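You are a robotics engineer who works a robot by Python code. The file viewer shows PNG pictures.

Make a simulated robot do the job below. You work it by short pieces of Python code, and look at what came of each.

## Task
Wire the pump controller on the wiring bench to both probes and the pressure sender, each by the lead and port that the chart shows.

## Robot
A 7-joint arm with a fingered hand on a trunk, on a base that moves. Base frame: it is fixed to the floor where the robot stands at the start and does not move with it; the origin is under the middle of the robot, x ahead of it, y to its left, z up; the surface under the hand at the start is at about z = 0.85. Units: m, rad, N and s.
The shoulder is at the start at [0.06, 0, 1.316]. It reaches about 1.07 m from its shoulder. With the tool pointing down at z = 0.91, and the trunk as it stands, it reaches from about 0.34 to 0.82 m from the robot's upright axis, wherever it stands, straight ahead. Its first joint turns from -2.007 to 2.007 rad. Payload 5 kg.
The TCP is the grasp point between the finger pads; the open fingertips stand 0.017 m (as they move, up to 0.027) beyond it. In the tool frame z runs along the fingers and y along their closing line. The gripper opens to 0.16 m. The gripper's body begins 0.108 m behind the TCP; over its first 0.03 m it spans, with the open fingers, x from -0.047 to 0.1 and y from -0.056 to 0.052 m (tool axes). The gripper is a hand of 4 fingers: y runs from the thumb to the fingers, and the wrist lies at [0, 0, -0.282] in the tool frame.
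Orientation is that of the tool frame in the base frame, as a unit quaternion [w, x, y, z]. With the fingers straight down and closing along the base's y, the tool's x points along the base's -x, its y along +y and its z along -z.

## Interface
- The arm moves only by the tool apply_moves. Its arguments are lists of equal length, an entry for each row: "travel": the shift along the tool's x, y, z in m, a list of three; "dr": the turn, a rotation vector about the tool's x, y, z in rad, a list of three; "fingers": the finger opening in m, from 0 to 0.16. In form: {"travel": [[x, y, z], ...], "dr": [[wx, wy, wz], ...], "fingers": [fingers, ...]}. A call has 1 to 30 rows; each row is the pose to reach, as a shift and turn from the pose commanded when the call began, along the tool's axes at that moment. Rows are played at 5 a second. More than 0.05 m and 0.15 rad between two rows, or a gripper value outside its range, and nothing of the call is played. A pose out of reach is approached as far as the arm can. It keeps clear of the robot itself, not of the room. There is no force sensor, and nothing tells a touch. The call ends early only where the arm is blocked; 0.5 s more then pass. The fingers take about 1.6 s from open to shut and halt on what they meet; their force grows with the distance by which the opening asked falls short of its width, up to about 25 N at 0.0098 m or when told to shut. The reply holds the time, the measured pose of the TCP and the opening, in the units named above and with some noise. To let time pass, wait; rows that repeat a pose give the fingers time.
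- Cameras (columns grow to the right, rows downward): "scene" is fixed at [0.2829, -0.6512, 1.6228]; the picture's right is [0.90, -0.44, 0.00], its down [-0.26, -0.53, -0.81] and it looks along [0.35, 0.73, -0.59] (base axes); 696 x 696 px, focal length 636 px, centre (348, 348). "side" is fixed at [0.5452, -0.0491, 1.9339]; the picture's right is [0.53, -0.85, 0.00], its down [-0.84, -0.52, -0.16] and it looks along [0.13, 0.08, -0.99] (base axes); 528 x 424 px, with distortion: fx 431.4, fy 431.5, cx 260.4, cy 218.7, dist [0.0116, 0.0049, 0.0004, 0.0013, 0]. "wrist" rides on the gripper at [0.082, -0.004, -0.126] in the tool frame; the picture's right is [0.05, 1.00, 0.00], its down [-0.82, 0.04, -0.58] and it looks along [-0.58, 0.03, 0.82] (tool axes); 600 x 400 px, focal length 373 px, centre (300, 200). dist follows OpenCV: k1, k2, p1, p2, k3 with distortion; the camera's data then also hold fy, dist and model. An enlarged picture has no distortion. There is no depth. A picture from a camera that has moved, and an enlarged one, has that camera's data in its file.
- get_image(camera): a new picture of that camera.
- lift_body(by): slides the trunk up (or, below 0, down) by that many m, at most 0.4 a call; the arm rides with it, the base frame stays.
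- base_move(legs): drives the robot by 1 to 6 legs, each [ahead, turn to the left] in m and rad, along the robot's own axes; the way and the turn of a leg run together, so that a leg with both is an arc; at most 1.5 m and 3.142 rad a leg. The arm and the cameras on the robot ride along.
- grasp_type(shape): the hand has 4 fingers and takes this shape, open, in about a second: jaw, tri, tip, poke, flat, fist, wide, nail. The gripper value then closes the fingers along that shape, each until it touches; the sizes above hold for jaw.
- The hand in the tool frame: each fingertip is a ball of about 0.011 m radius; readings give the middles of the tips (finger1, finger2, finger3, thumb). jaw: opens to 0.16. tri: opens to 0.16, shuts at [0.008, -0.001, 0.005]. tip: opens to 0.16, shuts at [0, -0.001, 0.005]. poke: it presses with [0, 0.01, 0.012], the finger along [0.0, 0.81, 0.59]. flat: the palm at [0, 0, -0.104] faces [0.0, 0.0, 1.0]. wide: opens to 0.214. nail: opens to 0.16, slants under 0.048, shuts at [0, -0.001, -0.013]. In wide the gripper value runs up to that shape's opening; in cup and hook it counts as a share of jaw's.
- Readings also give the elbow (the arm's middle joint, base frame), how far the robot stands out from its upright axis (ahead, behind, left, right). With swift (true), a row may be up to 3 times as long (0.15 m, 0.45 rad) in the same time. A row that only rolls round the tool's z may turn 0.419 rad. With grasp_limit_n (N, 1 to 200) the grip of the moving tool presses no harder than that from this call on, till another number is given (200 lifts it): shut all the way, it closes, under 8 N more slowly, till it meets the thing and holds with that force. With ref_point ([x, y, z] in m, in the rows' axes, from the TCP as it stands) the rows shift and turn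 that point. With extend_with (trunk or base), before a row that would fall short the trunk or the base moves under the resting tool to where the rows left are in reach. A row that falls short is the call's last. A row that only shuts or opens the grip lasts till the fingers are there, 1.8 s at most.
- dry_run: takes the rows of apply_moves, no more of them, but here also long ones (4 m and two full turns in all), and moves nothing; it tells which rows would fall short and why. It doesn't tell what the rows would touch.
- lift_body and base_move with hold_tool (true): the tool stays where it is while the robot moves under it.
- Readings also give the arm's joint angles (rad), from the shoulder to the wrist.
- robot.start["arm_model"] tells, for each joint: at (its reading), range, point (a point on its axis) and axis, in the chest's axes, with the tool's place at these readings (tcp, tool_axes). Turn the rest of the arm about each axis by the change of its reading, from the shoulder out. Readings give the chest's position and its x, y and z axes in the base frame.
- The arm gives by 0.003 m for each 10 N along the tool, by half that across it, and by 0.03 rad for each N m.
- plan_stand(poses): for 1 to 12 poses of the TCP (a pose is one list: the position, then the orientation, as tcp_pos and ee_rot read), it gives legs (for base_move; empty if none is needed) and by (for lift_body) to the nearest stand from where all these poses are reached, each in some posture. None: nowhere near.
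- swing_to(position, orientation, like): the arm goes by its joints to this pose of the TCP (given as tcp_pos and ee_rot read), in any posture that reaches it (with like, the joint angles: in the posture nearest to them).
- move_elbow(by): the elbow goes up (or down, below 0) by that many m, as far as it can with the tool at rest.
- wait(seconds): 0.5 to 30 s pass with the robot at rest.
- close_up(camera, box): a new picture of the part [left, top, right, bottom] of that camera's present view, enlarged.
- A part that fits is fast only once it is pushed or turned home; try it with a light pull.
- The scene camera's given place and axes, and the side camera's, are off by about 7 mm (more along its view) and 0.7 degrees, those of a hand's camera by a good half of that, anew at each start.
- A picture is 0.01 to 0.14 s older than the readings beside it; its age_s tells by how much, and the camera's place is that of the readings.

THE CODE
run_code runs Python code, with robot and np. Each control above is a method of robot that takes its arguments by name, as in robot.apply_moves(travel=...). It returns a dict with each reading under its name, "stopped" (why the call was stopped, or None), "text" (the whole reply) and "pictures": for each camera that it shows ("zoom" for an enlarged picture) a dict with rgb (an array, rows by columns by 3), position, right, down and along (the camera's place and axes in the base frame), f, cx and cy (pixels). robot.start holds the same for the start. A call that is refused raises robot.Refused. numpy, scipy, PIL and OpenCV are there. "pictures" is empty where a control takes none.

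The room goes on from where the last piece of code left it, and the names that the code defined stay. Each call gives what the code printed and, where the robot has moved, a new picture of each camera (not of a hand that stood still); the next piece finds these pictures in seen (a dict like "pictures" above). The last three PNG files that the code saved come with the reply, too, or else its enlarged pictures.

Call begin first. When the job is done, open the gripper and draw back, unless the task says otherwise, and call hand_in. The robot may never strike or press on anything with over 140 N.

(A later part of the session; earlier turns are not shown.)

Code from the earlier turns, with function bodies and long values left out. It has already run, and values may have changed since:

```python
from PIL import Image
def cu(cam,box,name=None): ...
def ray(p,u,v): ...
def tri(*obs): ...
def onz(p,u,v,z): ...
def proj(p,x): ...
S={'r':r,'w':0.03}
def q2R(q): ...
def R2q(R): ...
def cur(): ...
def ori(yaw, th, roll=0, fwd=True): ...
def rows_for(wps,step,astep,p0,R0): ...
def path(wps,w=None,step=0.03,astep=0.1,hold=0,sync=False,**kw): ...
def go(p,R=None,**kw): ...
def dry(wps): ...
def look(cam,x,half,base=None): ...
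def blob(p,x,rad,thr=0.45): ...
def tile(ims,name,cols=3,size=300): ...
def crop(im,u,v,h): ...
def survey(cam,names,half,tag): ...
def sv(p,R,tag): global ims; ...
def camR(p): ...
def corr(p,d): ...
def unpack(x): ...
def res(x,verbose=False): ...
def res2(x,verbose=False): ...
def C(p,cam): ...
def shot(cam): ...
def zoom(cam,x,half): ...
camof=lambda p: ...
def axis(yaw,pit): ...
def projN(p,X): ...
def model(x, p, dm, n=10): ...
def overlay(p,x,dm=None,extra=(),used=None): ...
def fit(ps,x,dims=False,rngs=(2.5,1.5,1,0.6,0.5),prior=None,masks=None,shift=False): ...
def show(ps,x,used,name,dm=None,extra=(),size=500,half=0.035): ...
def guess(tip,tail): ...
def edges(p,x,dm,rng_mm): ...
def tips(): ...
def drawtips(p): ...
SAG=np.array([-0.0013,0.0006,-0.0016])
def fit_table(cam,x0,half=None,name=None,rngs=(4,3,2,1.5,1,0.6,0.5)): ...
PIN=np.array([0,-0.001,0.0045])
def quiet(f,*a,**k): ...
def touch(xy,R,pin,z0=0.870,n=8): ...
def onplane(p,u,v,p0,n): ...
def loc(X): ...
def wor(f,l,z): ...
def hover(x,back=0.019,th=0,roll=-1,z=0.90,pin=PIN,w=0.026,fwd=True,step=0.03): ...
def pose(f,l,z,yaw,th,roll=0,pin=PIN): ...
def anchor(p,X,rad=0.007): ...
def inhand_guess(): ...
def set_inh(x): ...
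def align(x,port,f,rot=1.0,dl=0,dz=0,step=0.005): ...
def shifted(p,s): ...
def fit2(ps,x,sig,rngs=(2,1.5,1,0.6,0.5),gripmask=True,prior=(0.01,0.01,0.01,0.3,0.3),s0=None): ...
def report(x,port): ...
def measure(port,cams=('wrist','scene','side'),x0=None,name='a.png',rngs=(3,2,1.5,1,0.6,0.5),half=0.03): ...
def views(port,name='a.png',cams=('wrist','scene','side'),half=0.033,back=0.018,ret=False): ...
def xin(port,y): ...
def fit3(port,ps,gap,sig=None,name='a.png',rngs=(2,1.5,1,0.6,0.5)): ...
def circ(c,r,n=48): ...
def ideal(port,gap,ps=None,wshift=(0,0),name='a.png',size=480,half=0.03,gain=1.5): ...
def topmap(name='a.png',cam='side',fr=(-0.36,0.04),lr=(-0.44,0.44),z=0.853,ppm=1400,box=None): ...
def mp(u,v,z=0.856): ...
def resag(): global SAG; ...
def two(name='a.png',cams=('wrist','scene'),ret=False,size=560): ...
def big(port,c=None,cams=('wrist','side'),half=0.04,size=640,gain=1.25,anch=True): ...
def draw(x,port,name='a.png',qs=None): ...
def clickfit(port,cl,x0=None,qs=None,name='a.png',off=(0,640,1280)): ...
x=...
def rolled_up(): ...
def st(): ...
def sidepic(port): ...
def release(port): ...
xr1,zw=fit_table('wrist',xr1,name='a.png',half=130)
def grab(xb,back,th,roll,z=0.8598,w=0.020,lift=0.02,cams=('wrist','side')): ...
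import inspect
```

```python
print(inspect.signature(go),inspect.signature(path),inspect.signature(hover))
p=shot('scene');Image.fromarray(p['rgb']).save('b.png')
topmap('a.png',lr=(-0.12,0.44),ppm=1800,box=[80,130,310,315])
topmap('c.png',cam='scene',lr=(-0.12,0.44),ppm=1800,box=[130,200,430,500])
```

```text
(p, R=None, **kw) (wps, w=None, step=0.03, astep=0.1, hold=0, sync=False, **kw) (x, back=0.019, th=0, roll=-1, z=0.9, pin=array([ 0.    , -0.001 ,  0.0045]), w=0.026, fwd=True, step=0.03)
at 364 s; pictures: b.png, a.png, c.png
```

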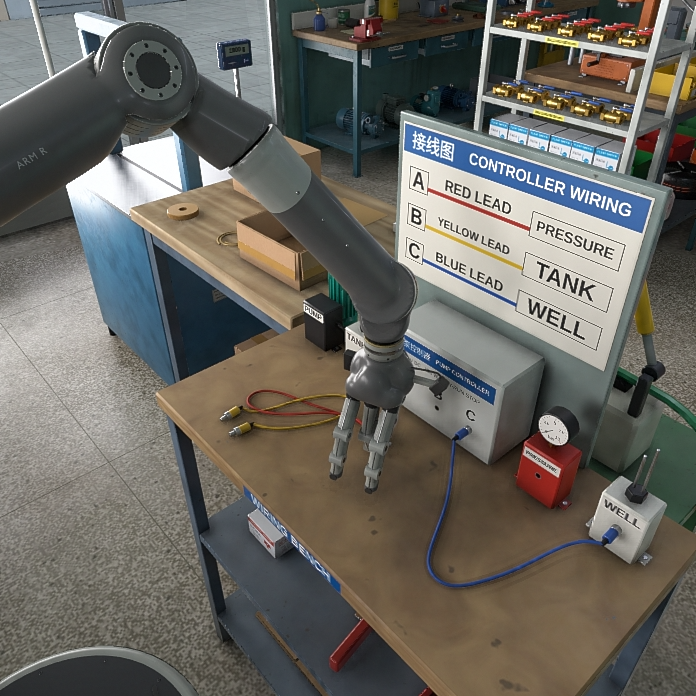

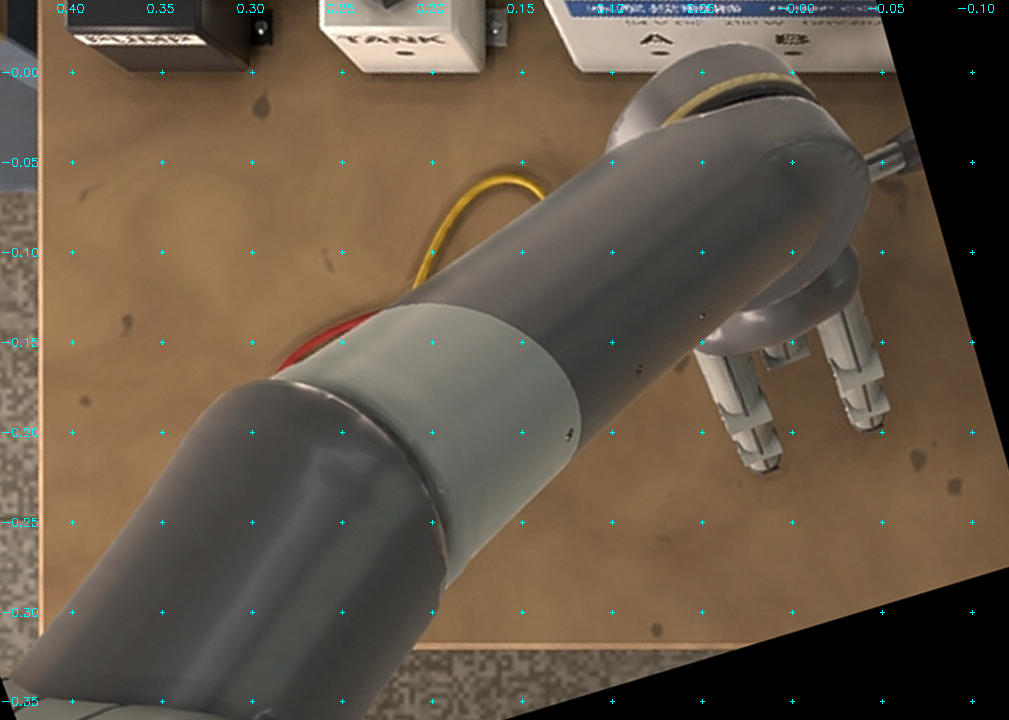

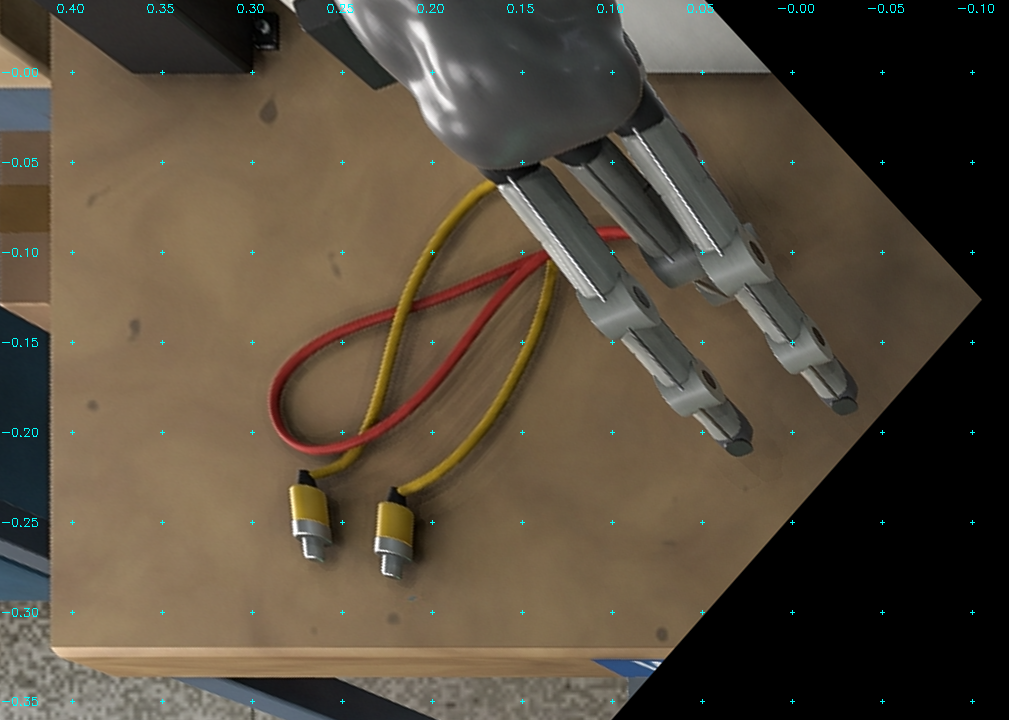

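```python
def smap(name='a.png',lr=(-0.2,0.42),ppm=1500): topmap(name,cam='scene',lr=lr,ppm=ppm,box=[140,250,520,630])
p,R=pose(-0.125,-0.02,0.895,-54,0,-1)
go(p,R,step=0.012,astep=0.06,hold=1);print(S['r']['width'],tips()[:,2]);smap('a.png')
p,R=pose(-0.16,-0.07,0.90,-54,0,-1)
go(p,R,step=0.012,astep=0.06,hold=1);print(S['r']['width'],tips()[:,2]);smap('b.png')
```

```text
at [ 0.665  -0.0431  0.8991] err mm [-0.7  2.3 -1.8] deg [0.12 0.19 0.15] w 0.0091 j [-0.262, 1.086, -0.483, 1.532, 0.504, 0.81, 1.738]
0.0091 [0.8952 0.8931 0.8957 0.8956]
at [ 0.6441 -0.101   0.9036] err mm [-0.7  1.8 -2.3] deg [0.12 0.19 0.15] w 0.0091 j [-0.164, 1.054, -0.473, 1.585, 0.511, 0.782, 1.632]
0.0091 [0.8997 0.8976 0.9002 0.9001]
at 367 s; pictures: scene, wrist, side, a.png, b.png
```

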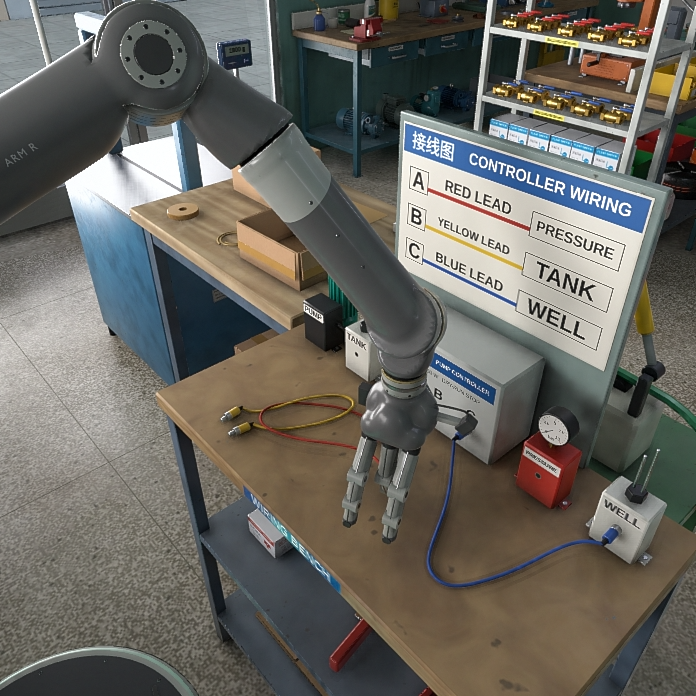

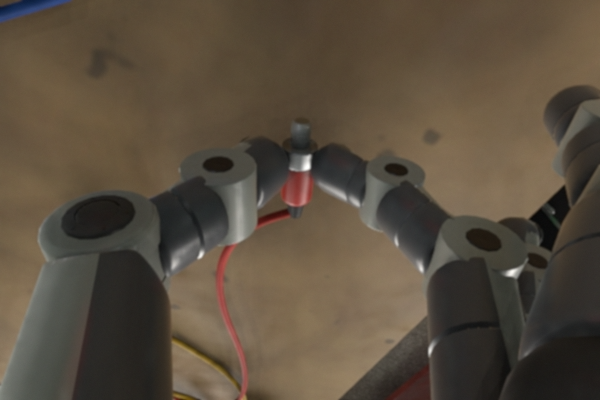

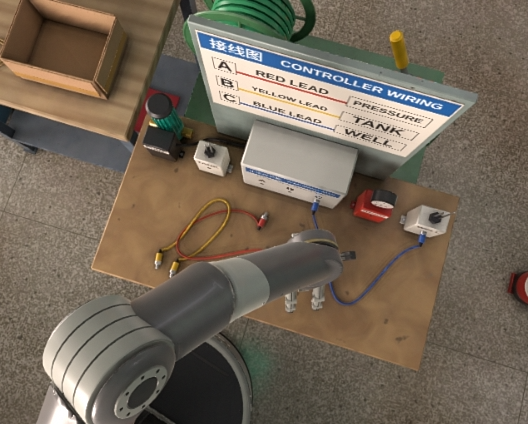

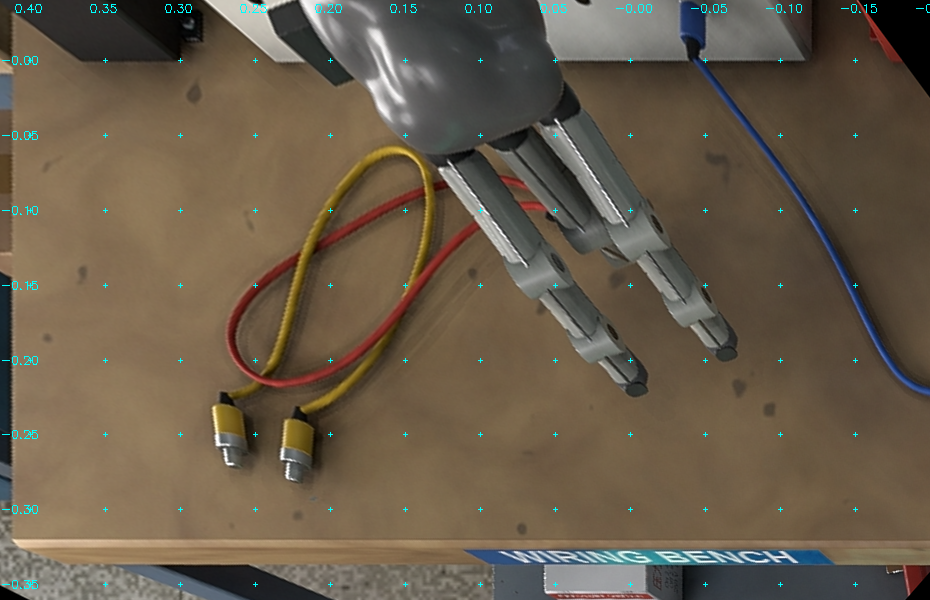

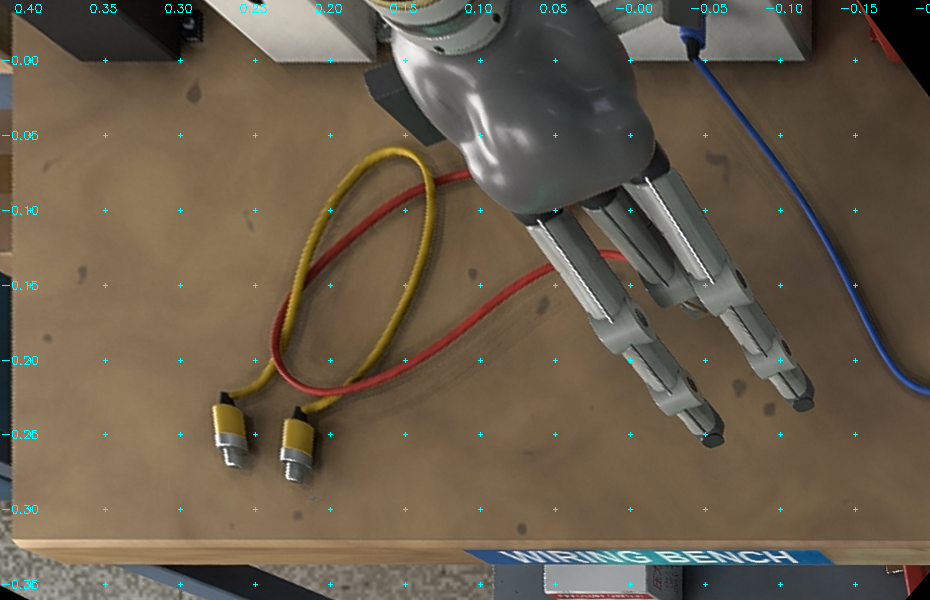

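```python
p,R=pose(-0.14,-0.10,0.925,-54,0,-1)
go(p,R,step=0.012,astep=0.06,hold=1)
p,R=pose(-0.13,-0.15,0.93,-54,0,-1)
go(p,R,step=0.012,astep=0.06,hold=1);print(S['r']['width'],tips()[:,2]);smap('a.png')
p,R=pose(-0.13,-0.21,0.93,-54,0,-1)
go(p,R,step=0.012,astep=0.06,hold=1);print(S['r']['width'],tips()[:,2]);smap('b.png')
```

```text
at [ 0.6711 -0.1245  0.93  ] err mm [-0.8  2.1 -0.9] deg [0.12 0.19 0.26] w 0.0091 j [-0.134, 1.065, -0.51, 1.478, 0.44, 0.899, 1.625]
at [ 0.6941 -0.1702  0.9353] err mm [-0.4  2.1 -0.6] deg [0.12 0.19 0.26] w 0.009 j [-0.051, 1.122, -0.522, 1.333, 0.393, 0.997, 1.585]
0.009 [0.9314 0.9293 0.9319 0.9318]
at [ 0.7086 -0.2288  0.9345] err mm [-1.5  1.4 -1.4] deg [0.12 0.19 0.26] w 0.0089 j [0.056, 1.192, -0.529, 1.173, 0.347, 1.089, 1.529]
0.0089 [0.9306 0.9289 0.9311 0.931 ]
at 372 s; pictures: scene, wrist, side, a.png, b.png
```

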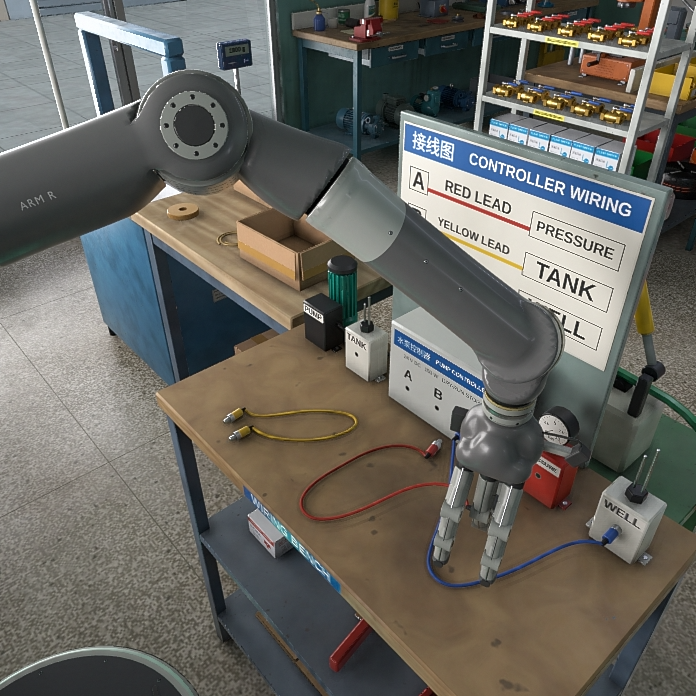

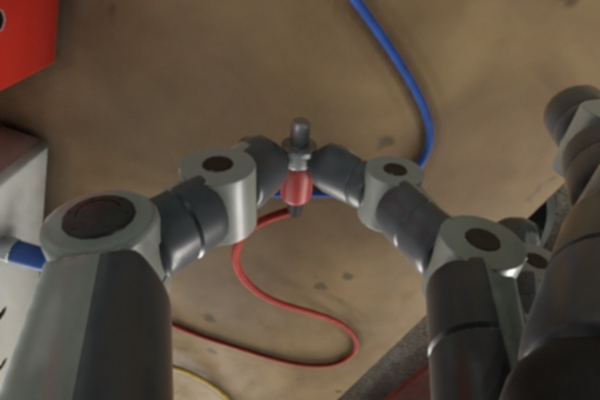

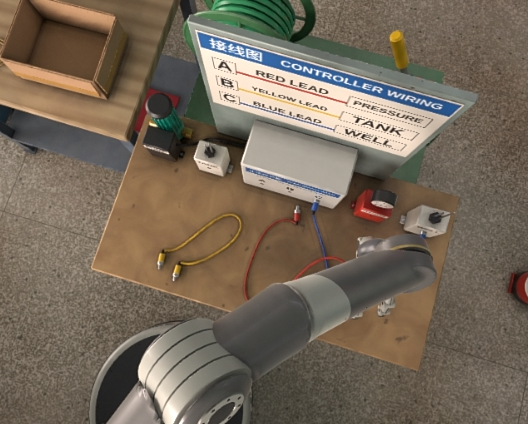

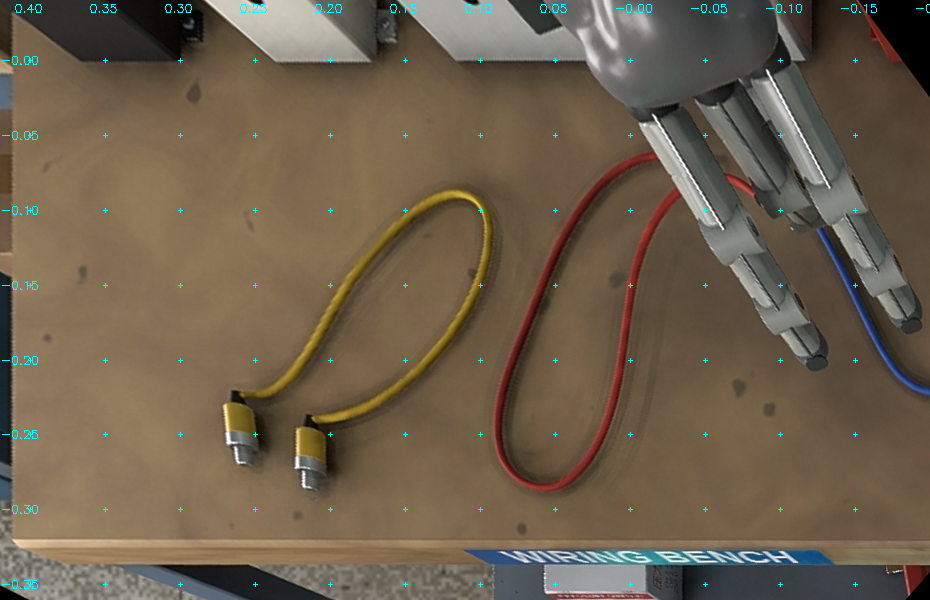

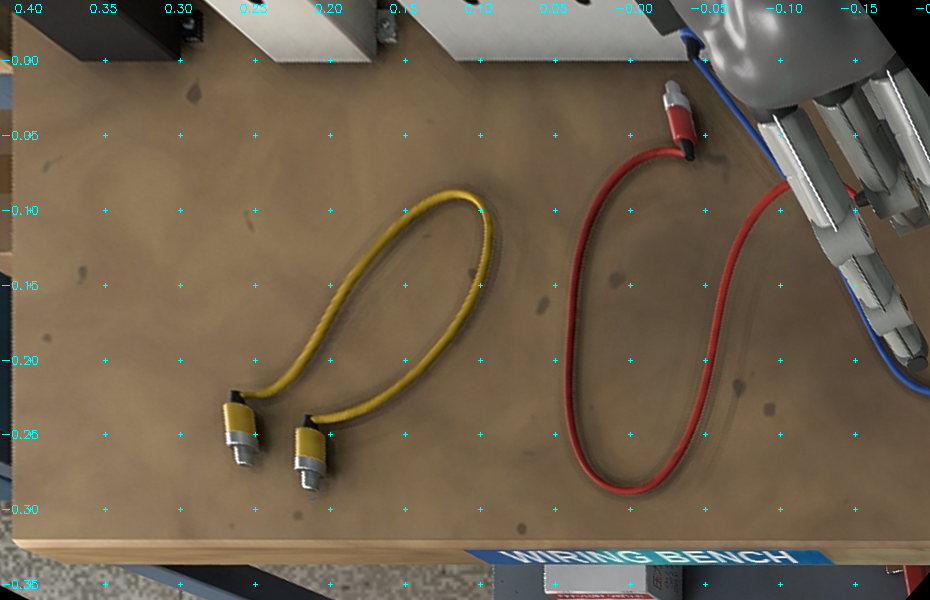

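```python
p,R=pose(-0.20,-0.21,0.925,-54,0,-1)
go(p,R,step=0.012,astep=0.06,hold=1);print(S['r']['width'],tips()[:,2]);smap('a.png',lr=(-0.3,0.32))
p,R=pose(-0.268,-0.20,0.905,-54,0,-1)
go(p,R,step=0.012,astep=0.06,hold=1);print(S['r']['width'],tips()[:,2]);smap('b.png',lr=(-0.3,0.32))
```

```text
at [ 0.6416 -0.2449  0.9297] err mm [-0.8  3.4 -1.2] deg [0.12 0.19 0.26] w 0.0089 j [0.075, 1.079, -0.503, 1.442, 0.421, 0.922, 1.436]
0.0089 [0.9258 0.9241 0.9263 0.9262]
at [ 0.5734 -0.2535  0.9101] err mm [-0.8  2.8 -0.8] deg [0.07 0.09 0.26] w 0.0089 j [0.136, 0.997, -0.44, 1.665, 0.487, 0.735, 1.36]
0.0089 [0.9061 0.9045 0.9066 0.9066]
at 376 s; pictures: scene, wrist, side, a.png, b.png
```

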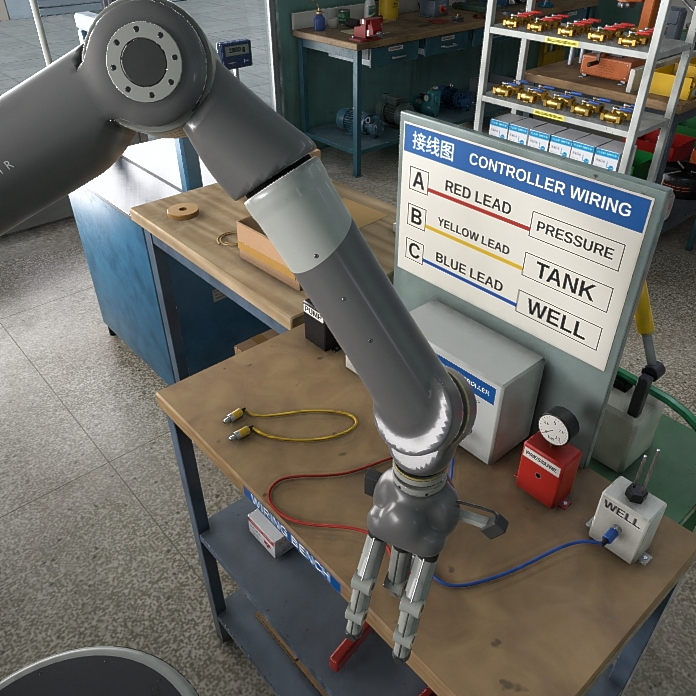

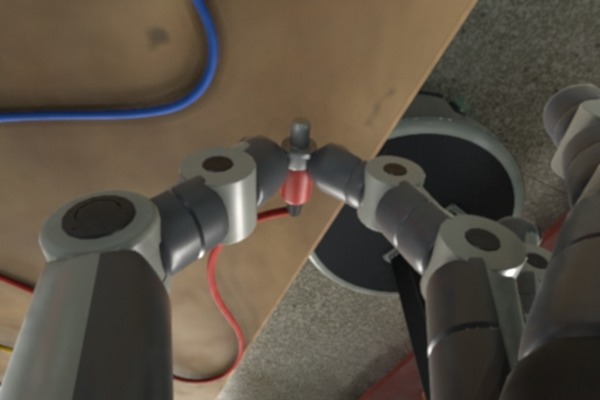

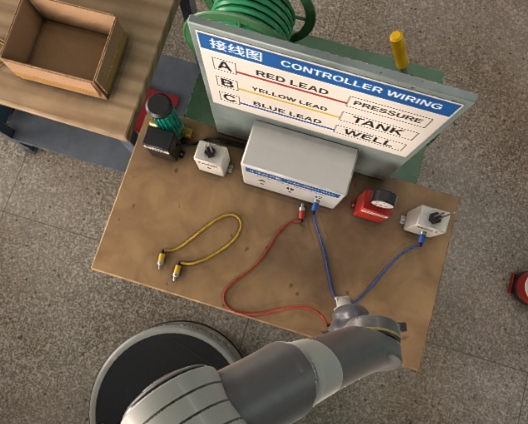

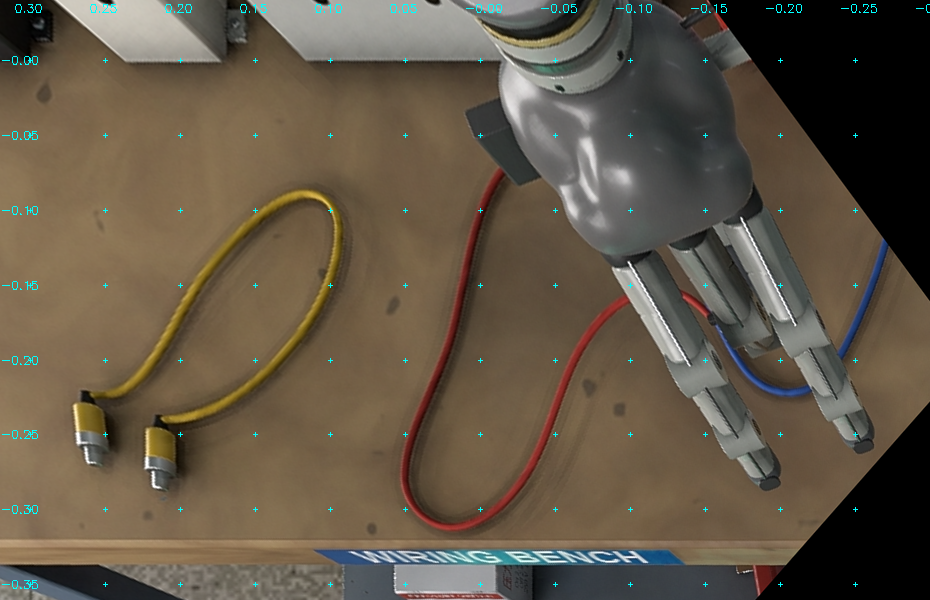

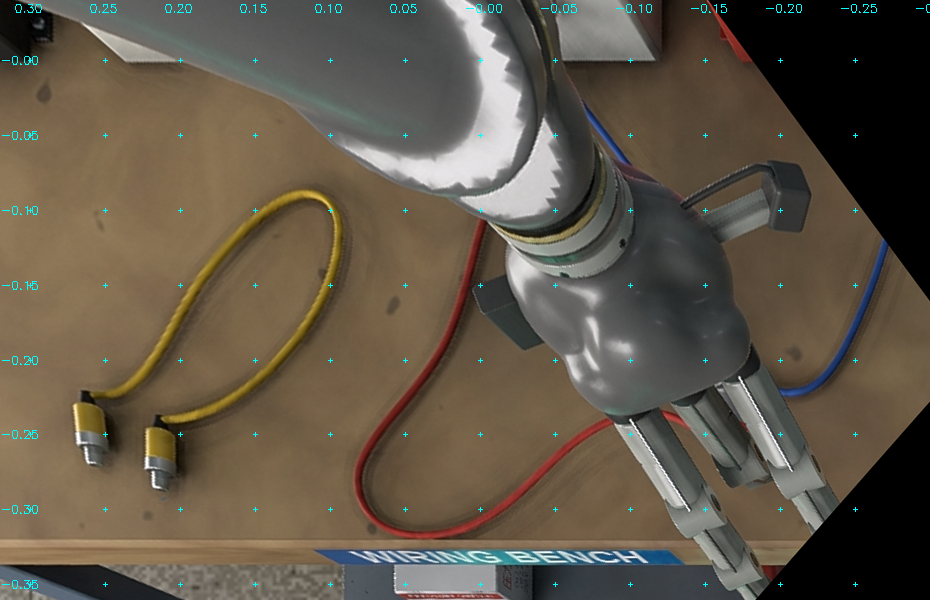

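```python
def sidemap(name='a.png',lr=(-0.3,0.32),fr=(-0.42,0.04),ppm=1400): topmap(name,cam='side',fr=fr,lr=lr,ppm=ppm,box=[130,150,400,367])
p,R=pose(-0.34,-0.20,0.905,-54,0,-1)
dry([pose(-0.44,-0.12,0.905,-54,0,-1)])
go(p,R,step=0.012,astep=0.06,hold=1);print(S['r']['width'],tips()[:,2]);sidemap('a.png')
p,R=pose(-0.40,-0.16,0.905,-54,0,-1)
go(p,R,step=0.012,astep=0.06,hold=1);print(S['r']['width'],tips()[:,2]);sidemap('b.png')
```

```text
every row is in reach
fingertips at the last pose, as now bent (base frame): [[0.323, -0.305, 0.907], [0.375, -0.23, 0.904], [0.288, -0.257, 0.908], [0.4, -0.212, 0.907]]
at [ 0.5045 -0.2726  0.9117] err mm [-0.1  2.3  0.8] deg [0.07 0.09 0.26] w 0.0089 j [0.23, 0.913, -0.403, 1.847, 0.548, 0.611, 1.237]
0.0089 [0.9077 0.9061 0.9082 0.9082]
at [ 0.4361 -0.2507  0.9107] err mm [-0.2  1.1 -0.2] deg [0.07 0.09 0.26] w 0.0081 j [0.298, 0.815, -0.333, 2.072, 0.651, 0.435, 1.145]
0.0081 [0.9067 0.9047 0.9072 0.9072]
at 380 s; pictures: scene, wrist, side, a.png, b.png
```

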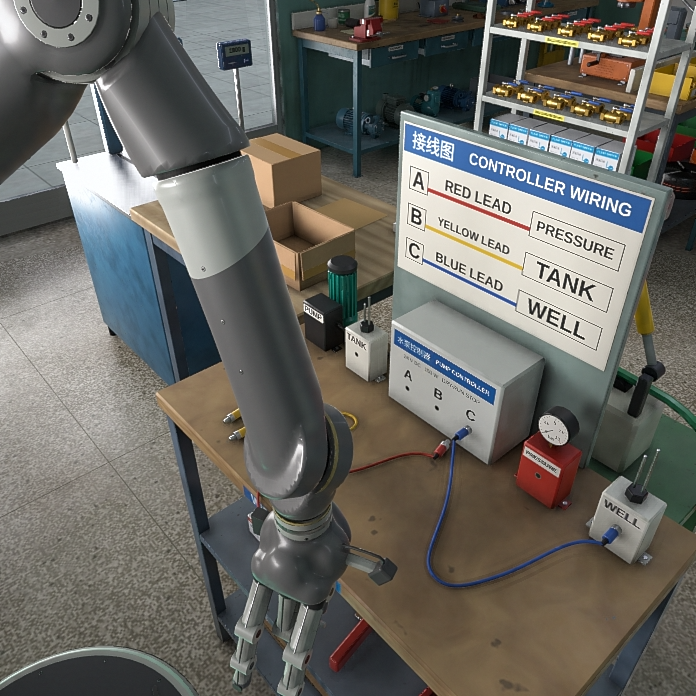

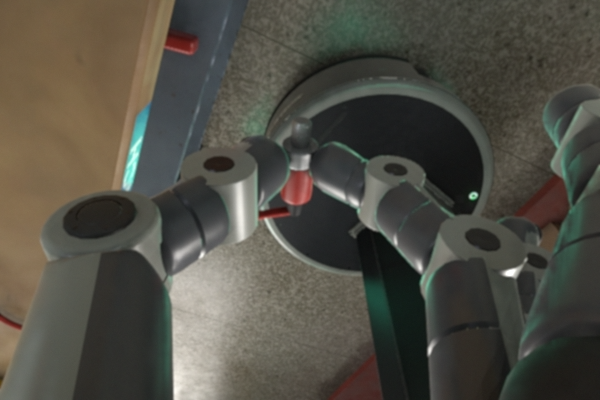

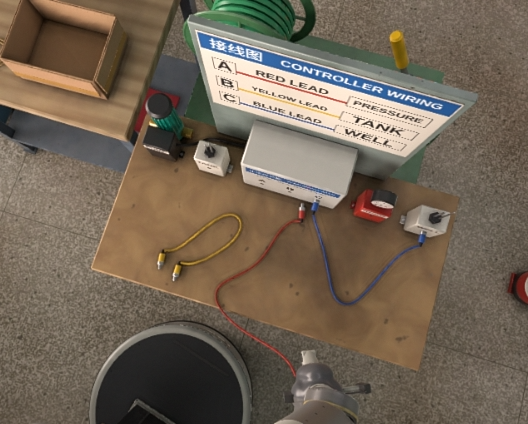

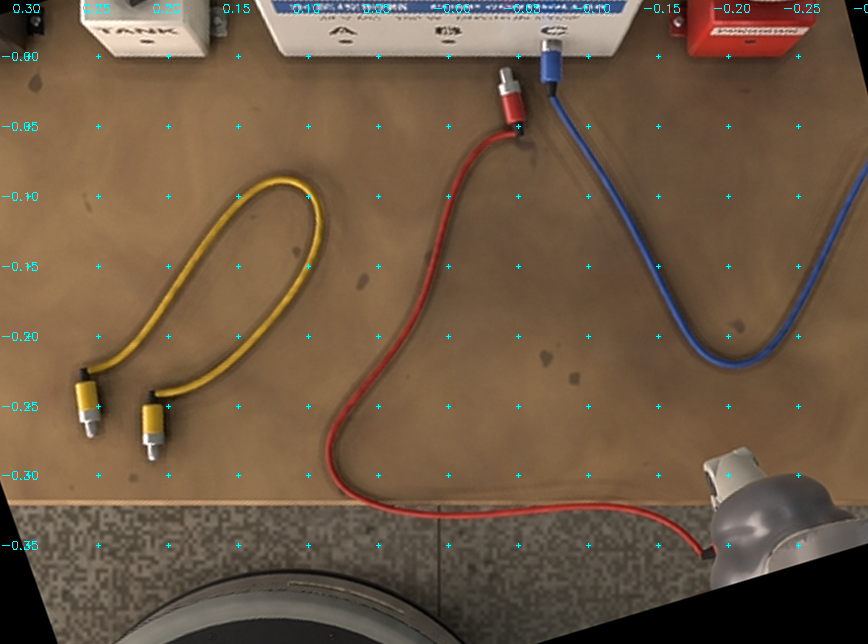

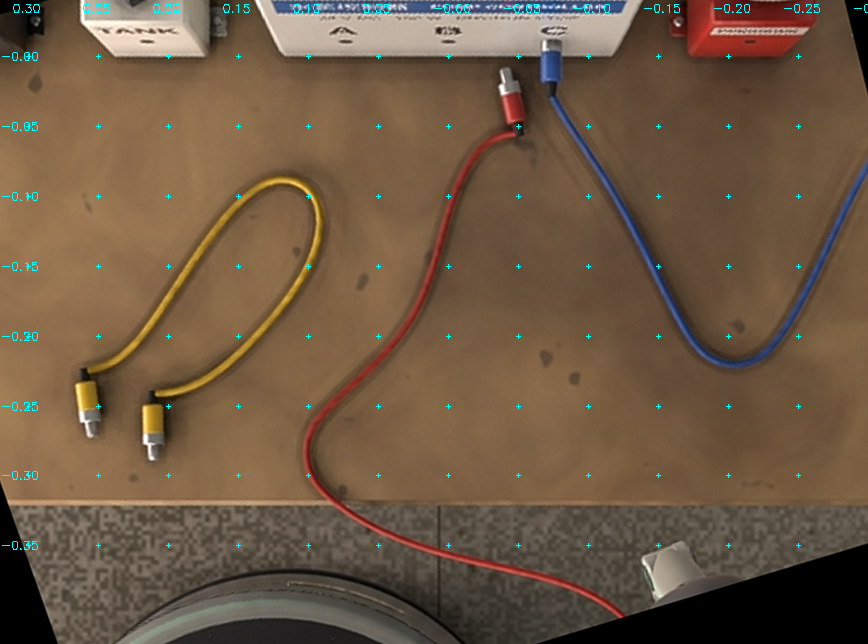

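```python
two('a.png');print(S['r']['fingertips'])
```

```text
[[0.0304, 0.1, 0.0022], [0.0002, 0.0142, 0.0058], [-0.0299, 0.0991, 0.0019], [-0.0004, -0.0166, 0.0038]]
at 380 s; pictures: a.png
```

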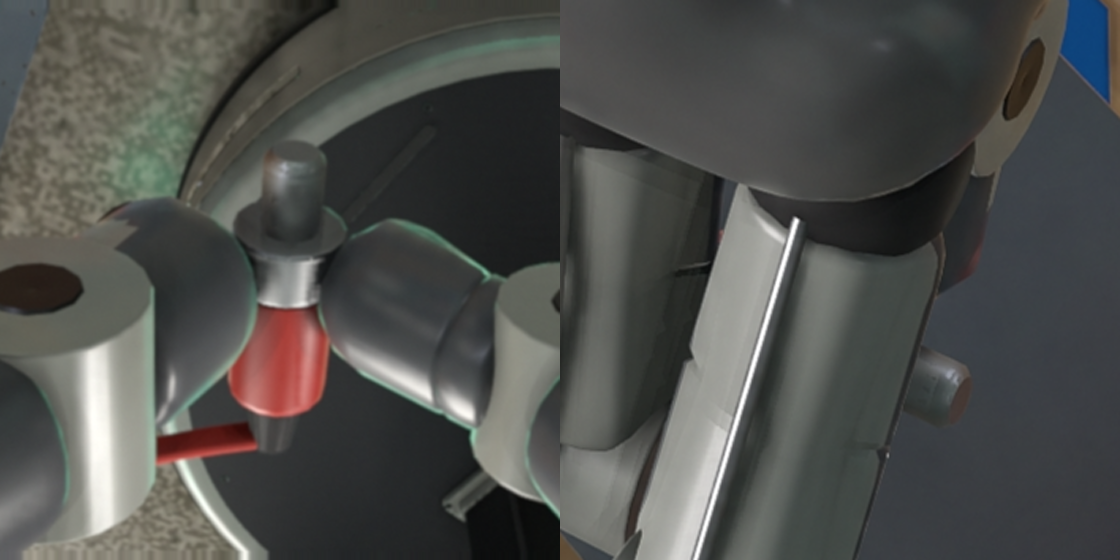

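```python
path([pose(-0.34,-0.19,0.925,-54,0,-1),pose(-0.27,-0.17,0.92,-45,0,-1),pose(-0.268,-0.135,0.885,-35,0,-1)],step=0.012,astep=0.06,hold=1)
print(S['r']['width'],tips()[:,2],[loc(t) for t in tips()]);two('a.png');sidemap('b.png')
```

```text
at [ 0.5571 -0.1903  0.8912] err mm [-0.5  3.4  0.3] deg [-0.16  0.   -0.06] w 0.0073 j [0.105, 0.956, -0.337, 1.794, 0.489, 0.578, 1.159]
0.0073 [0.8875 0.8848 0.8878 0.8877] [array([-0.326 , -0.2201,  0.8875]), array([-0.2795, -0.1412,  0.8848]), array([-0.364 , -0.1733,  0.8878]), array([-0.2563, -0.1216,  0.8877])]
at 385 s; pictures: scene, wrist, side, a.png, b.png
```

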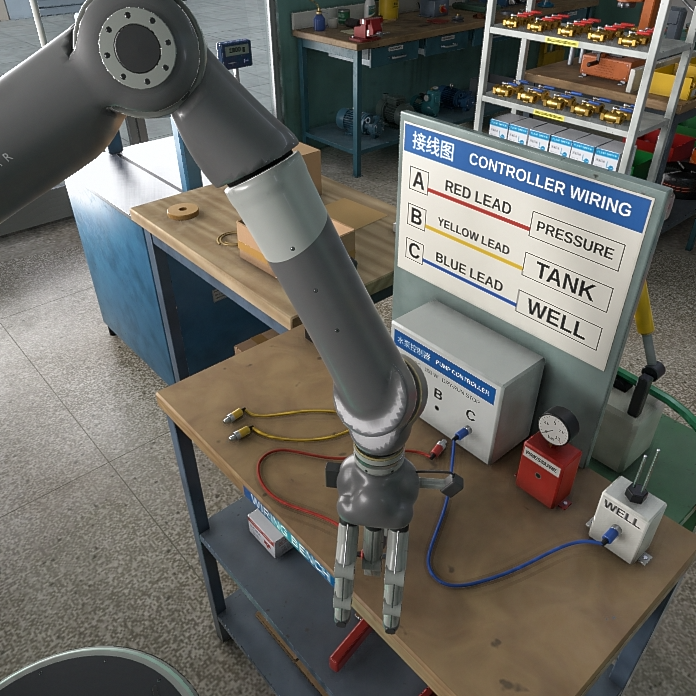

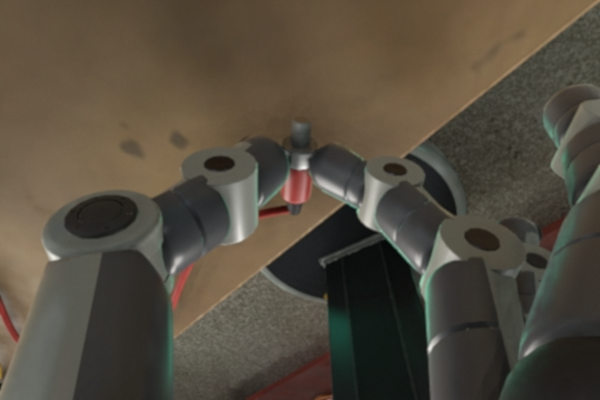

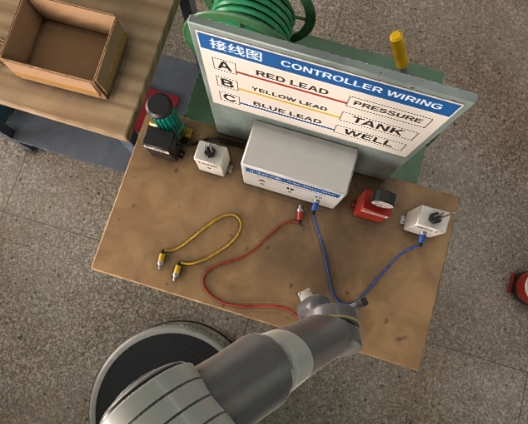

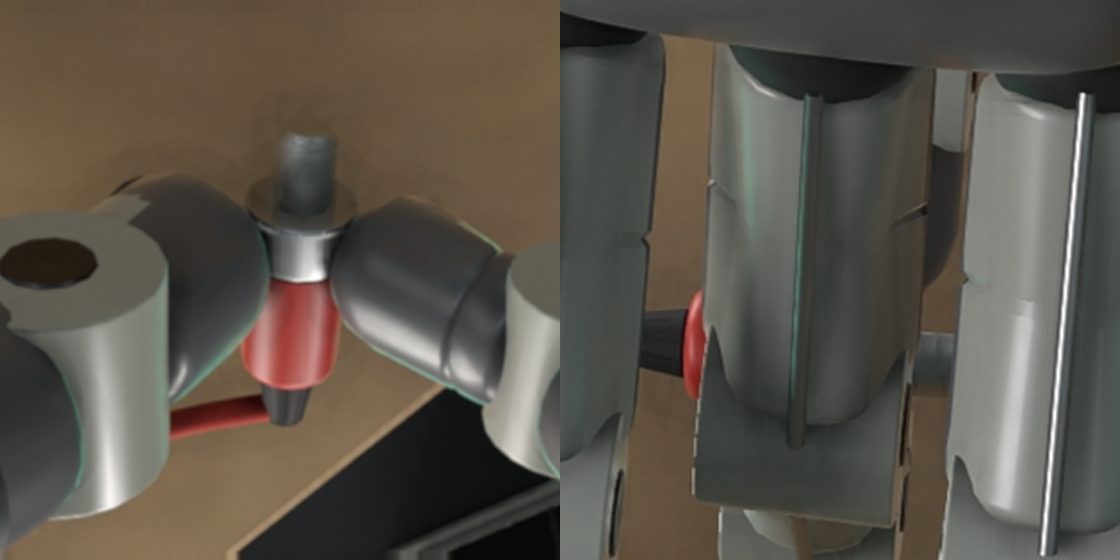

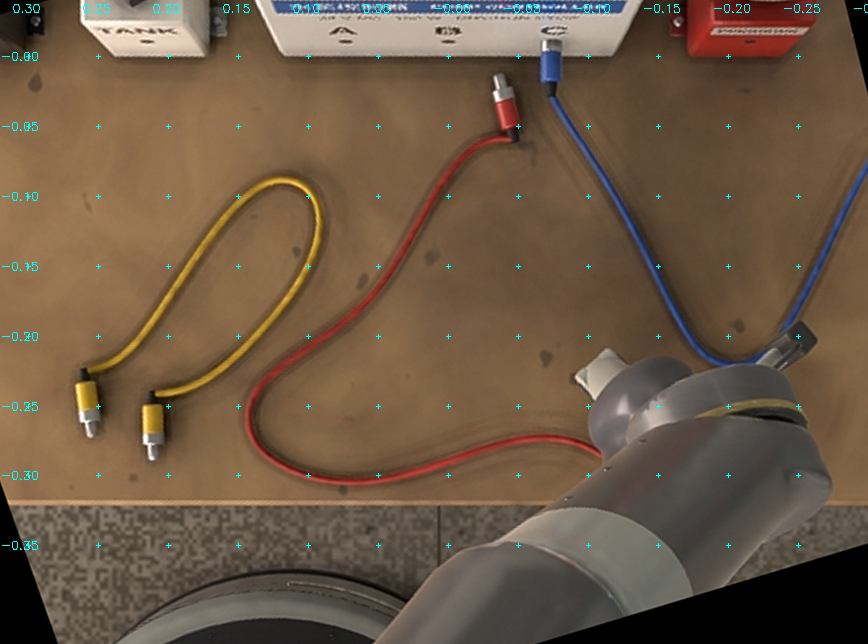

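```python
p,R=pose(-0.264,-0.135,0.8645,-35,0,-1)
go(p,R,step=0.005,hold=1);print(tips()[:,2]);i0=two(ret=True)
go(S['cp'],w=0.013,hold=2);i1=two(ret=True)
go(S['cp'],w=0.02,hold=2)
go(S['cp']+[0,0,0.03],step=0.005,hold=3);i2=two(ret=True)
tile([i[k] for k in range(2) for i in(i0,i1,i2)],'a.png',3,400)
```

```text
at [ 0.5602 -0.1919  0.87  ] err mm [-1.3  0.8 -0.4] deg [-0.05 -0.03 -0.06] w 0.0073 j [0.117, 1.005, -0.319, 1.761, 0.51, 0.555, 1.159]
[0.8661 0.8636 0.8664 0.8665]
at [ 0.56   -0.1919  0.87  ] err mm [-1.5  0.8 -0.4] deg [-0.16  0.   -0.06] w 0.0121 j [0.117, 1.005, -0.318, 1.763, 0.51, 0.555, 1.157]
at [ 0.5601 -0.1919  0.87  ] err mm [-1.4  0.8 -0.4] deg [-0.16  0.   -0.06] w 0.0178 j [0.117, 1.005, -0.319, 1.763, 0.51, 0.555, 1.157]
at [ 0.5608 -0.1913  0.9002] err mm [-0.7  1.4 -0.2] deg [-0.05 -0.03 -0.06] w 0.0178 j [0.091, 0.944, -0.351, 1.789, 0.476, 0.604, 1.164]
at 390 s; pictures: scene, wrist, side, a.png
```

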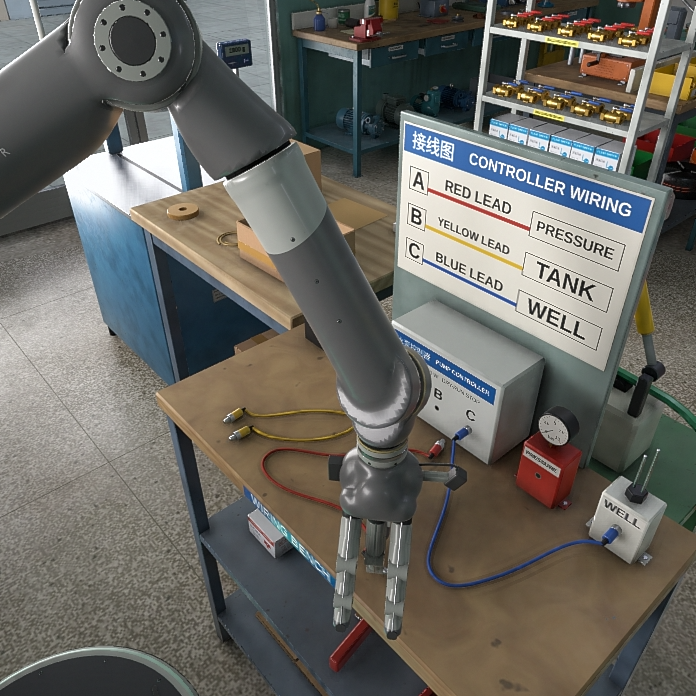

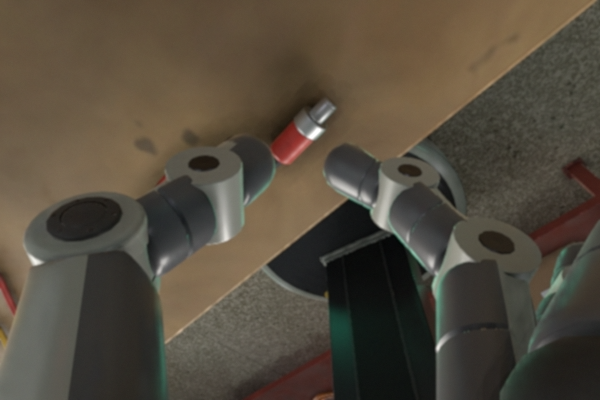

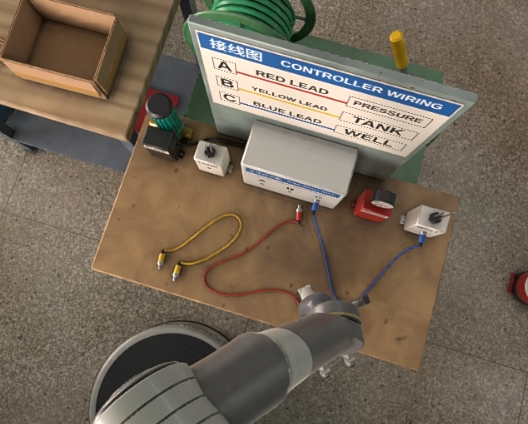

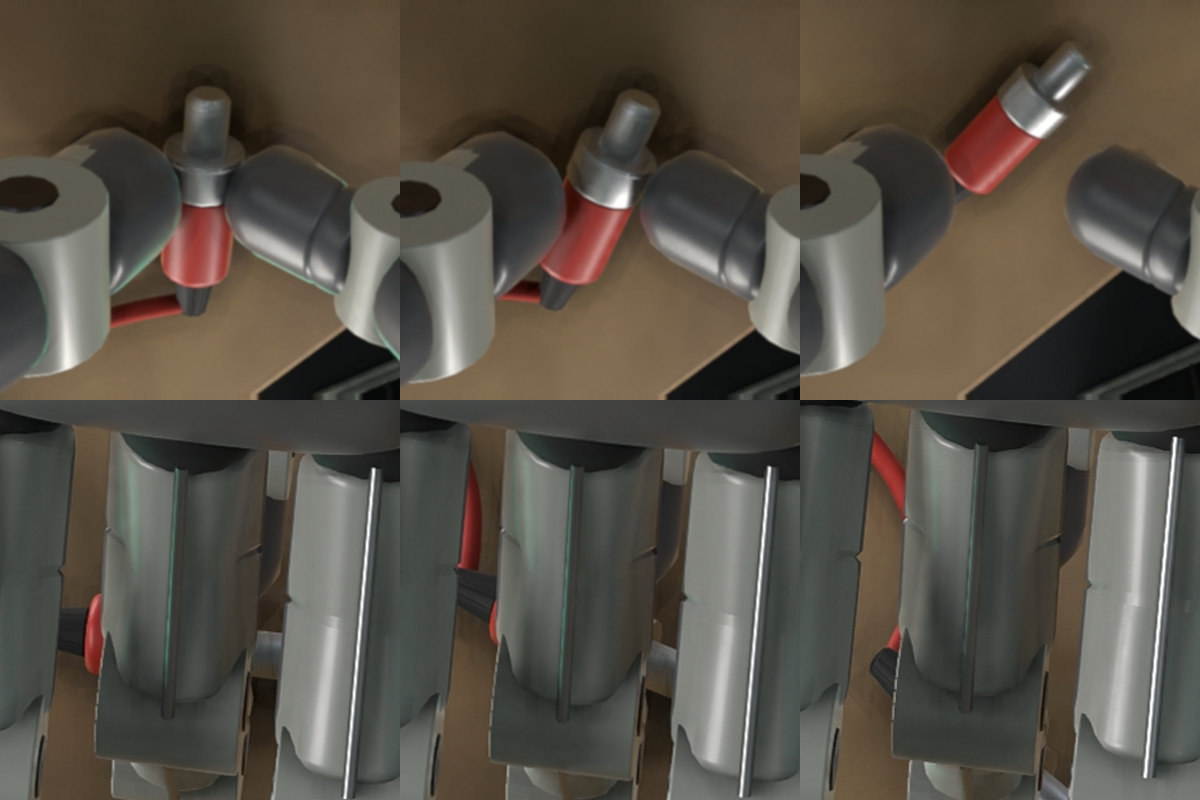

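```python
pw=shot('wrist')
x=guess(onz(pw,(331,101),0.856),onz(pw,(268,170),0.856)) if True else None
print(x,loc(x[:3]),np.degrees(x[3]))
x,_=fit_table('wrist',x,name='a.png',half=110);print(loc(x[:3]))
xr=x.copy()
def hpose(x,back,th,roll,z):
    a=axis(x[3],0);R=ori(np.degrees(x[3]),th,roll);t=x[:3]-back*a;t[2]=z
    return t-R@PIN-SAG,R
dry([hpose(x,0.02,0,-1,0.93),hpose(x,0.02,65,-1.5,0.93),hpose(x,0.02,65,-1.5,0.86)])
```

```text
Traceback (most recent call last):
  File "code95", line 2, in <module>
    x=guess(onz(pw,(331,101),0.856),onz(pw,(268,170),0.856)) if True else None
            ~~~^^^^^^^^^^^^^^^^^^^^
TypeError: onz() missing 1 required positional argument: 'z'
at 390 s; pictures: none, as the robot has not moved
```

```python
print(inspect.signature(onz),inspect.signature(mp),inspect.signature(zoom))
x=guess(onz(pw,331,101,0.856),onz(pw,268,170,0.856))
print(x,loc(x[:3]),np.degrees(x[3]))
x,_=fit_table('wrist',x,name='a.png',half=110);print(loc(x[:3]))
xr=x.copy()
def hpose(x,back,th,roll,z):
    a=axis(x[3],0);R=ori(np.degrees(x[3]),th,roll);t=x[:3]-back*a;t[2]=z
    return t-R@PIN-SAG,R
dry([hpose(x,0.02,0,-1,0.93),hpose(x,0.02,65,-1.5,0.93),hpose(x,0.02,65,-1.5,0.86)])
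```

```text
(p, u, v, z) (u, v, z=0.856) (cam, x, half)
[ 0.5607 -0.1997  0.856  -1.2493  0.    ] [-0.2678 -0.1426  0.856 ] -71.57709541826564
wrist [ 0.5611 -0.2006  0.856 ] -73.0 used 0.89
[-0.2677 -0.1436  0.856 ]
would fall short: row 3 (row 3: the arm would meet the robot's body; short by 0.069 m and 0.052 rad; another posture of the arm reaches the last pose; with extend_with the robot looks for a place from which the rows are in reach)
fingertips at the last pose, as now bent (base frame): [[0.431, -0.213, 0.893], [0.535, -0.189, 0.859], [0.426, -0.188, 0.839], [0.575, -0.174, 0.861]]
at 390 s; pictures: scene, wrist, side, a.png
```

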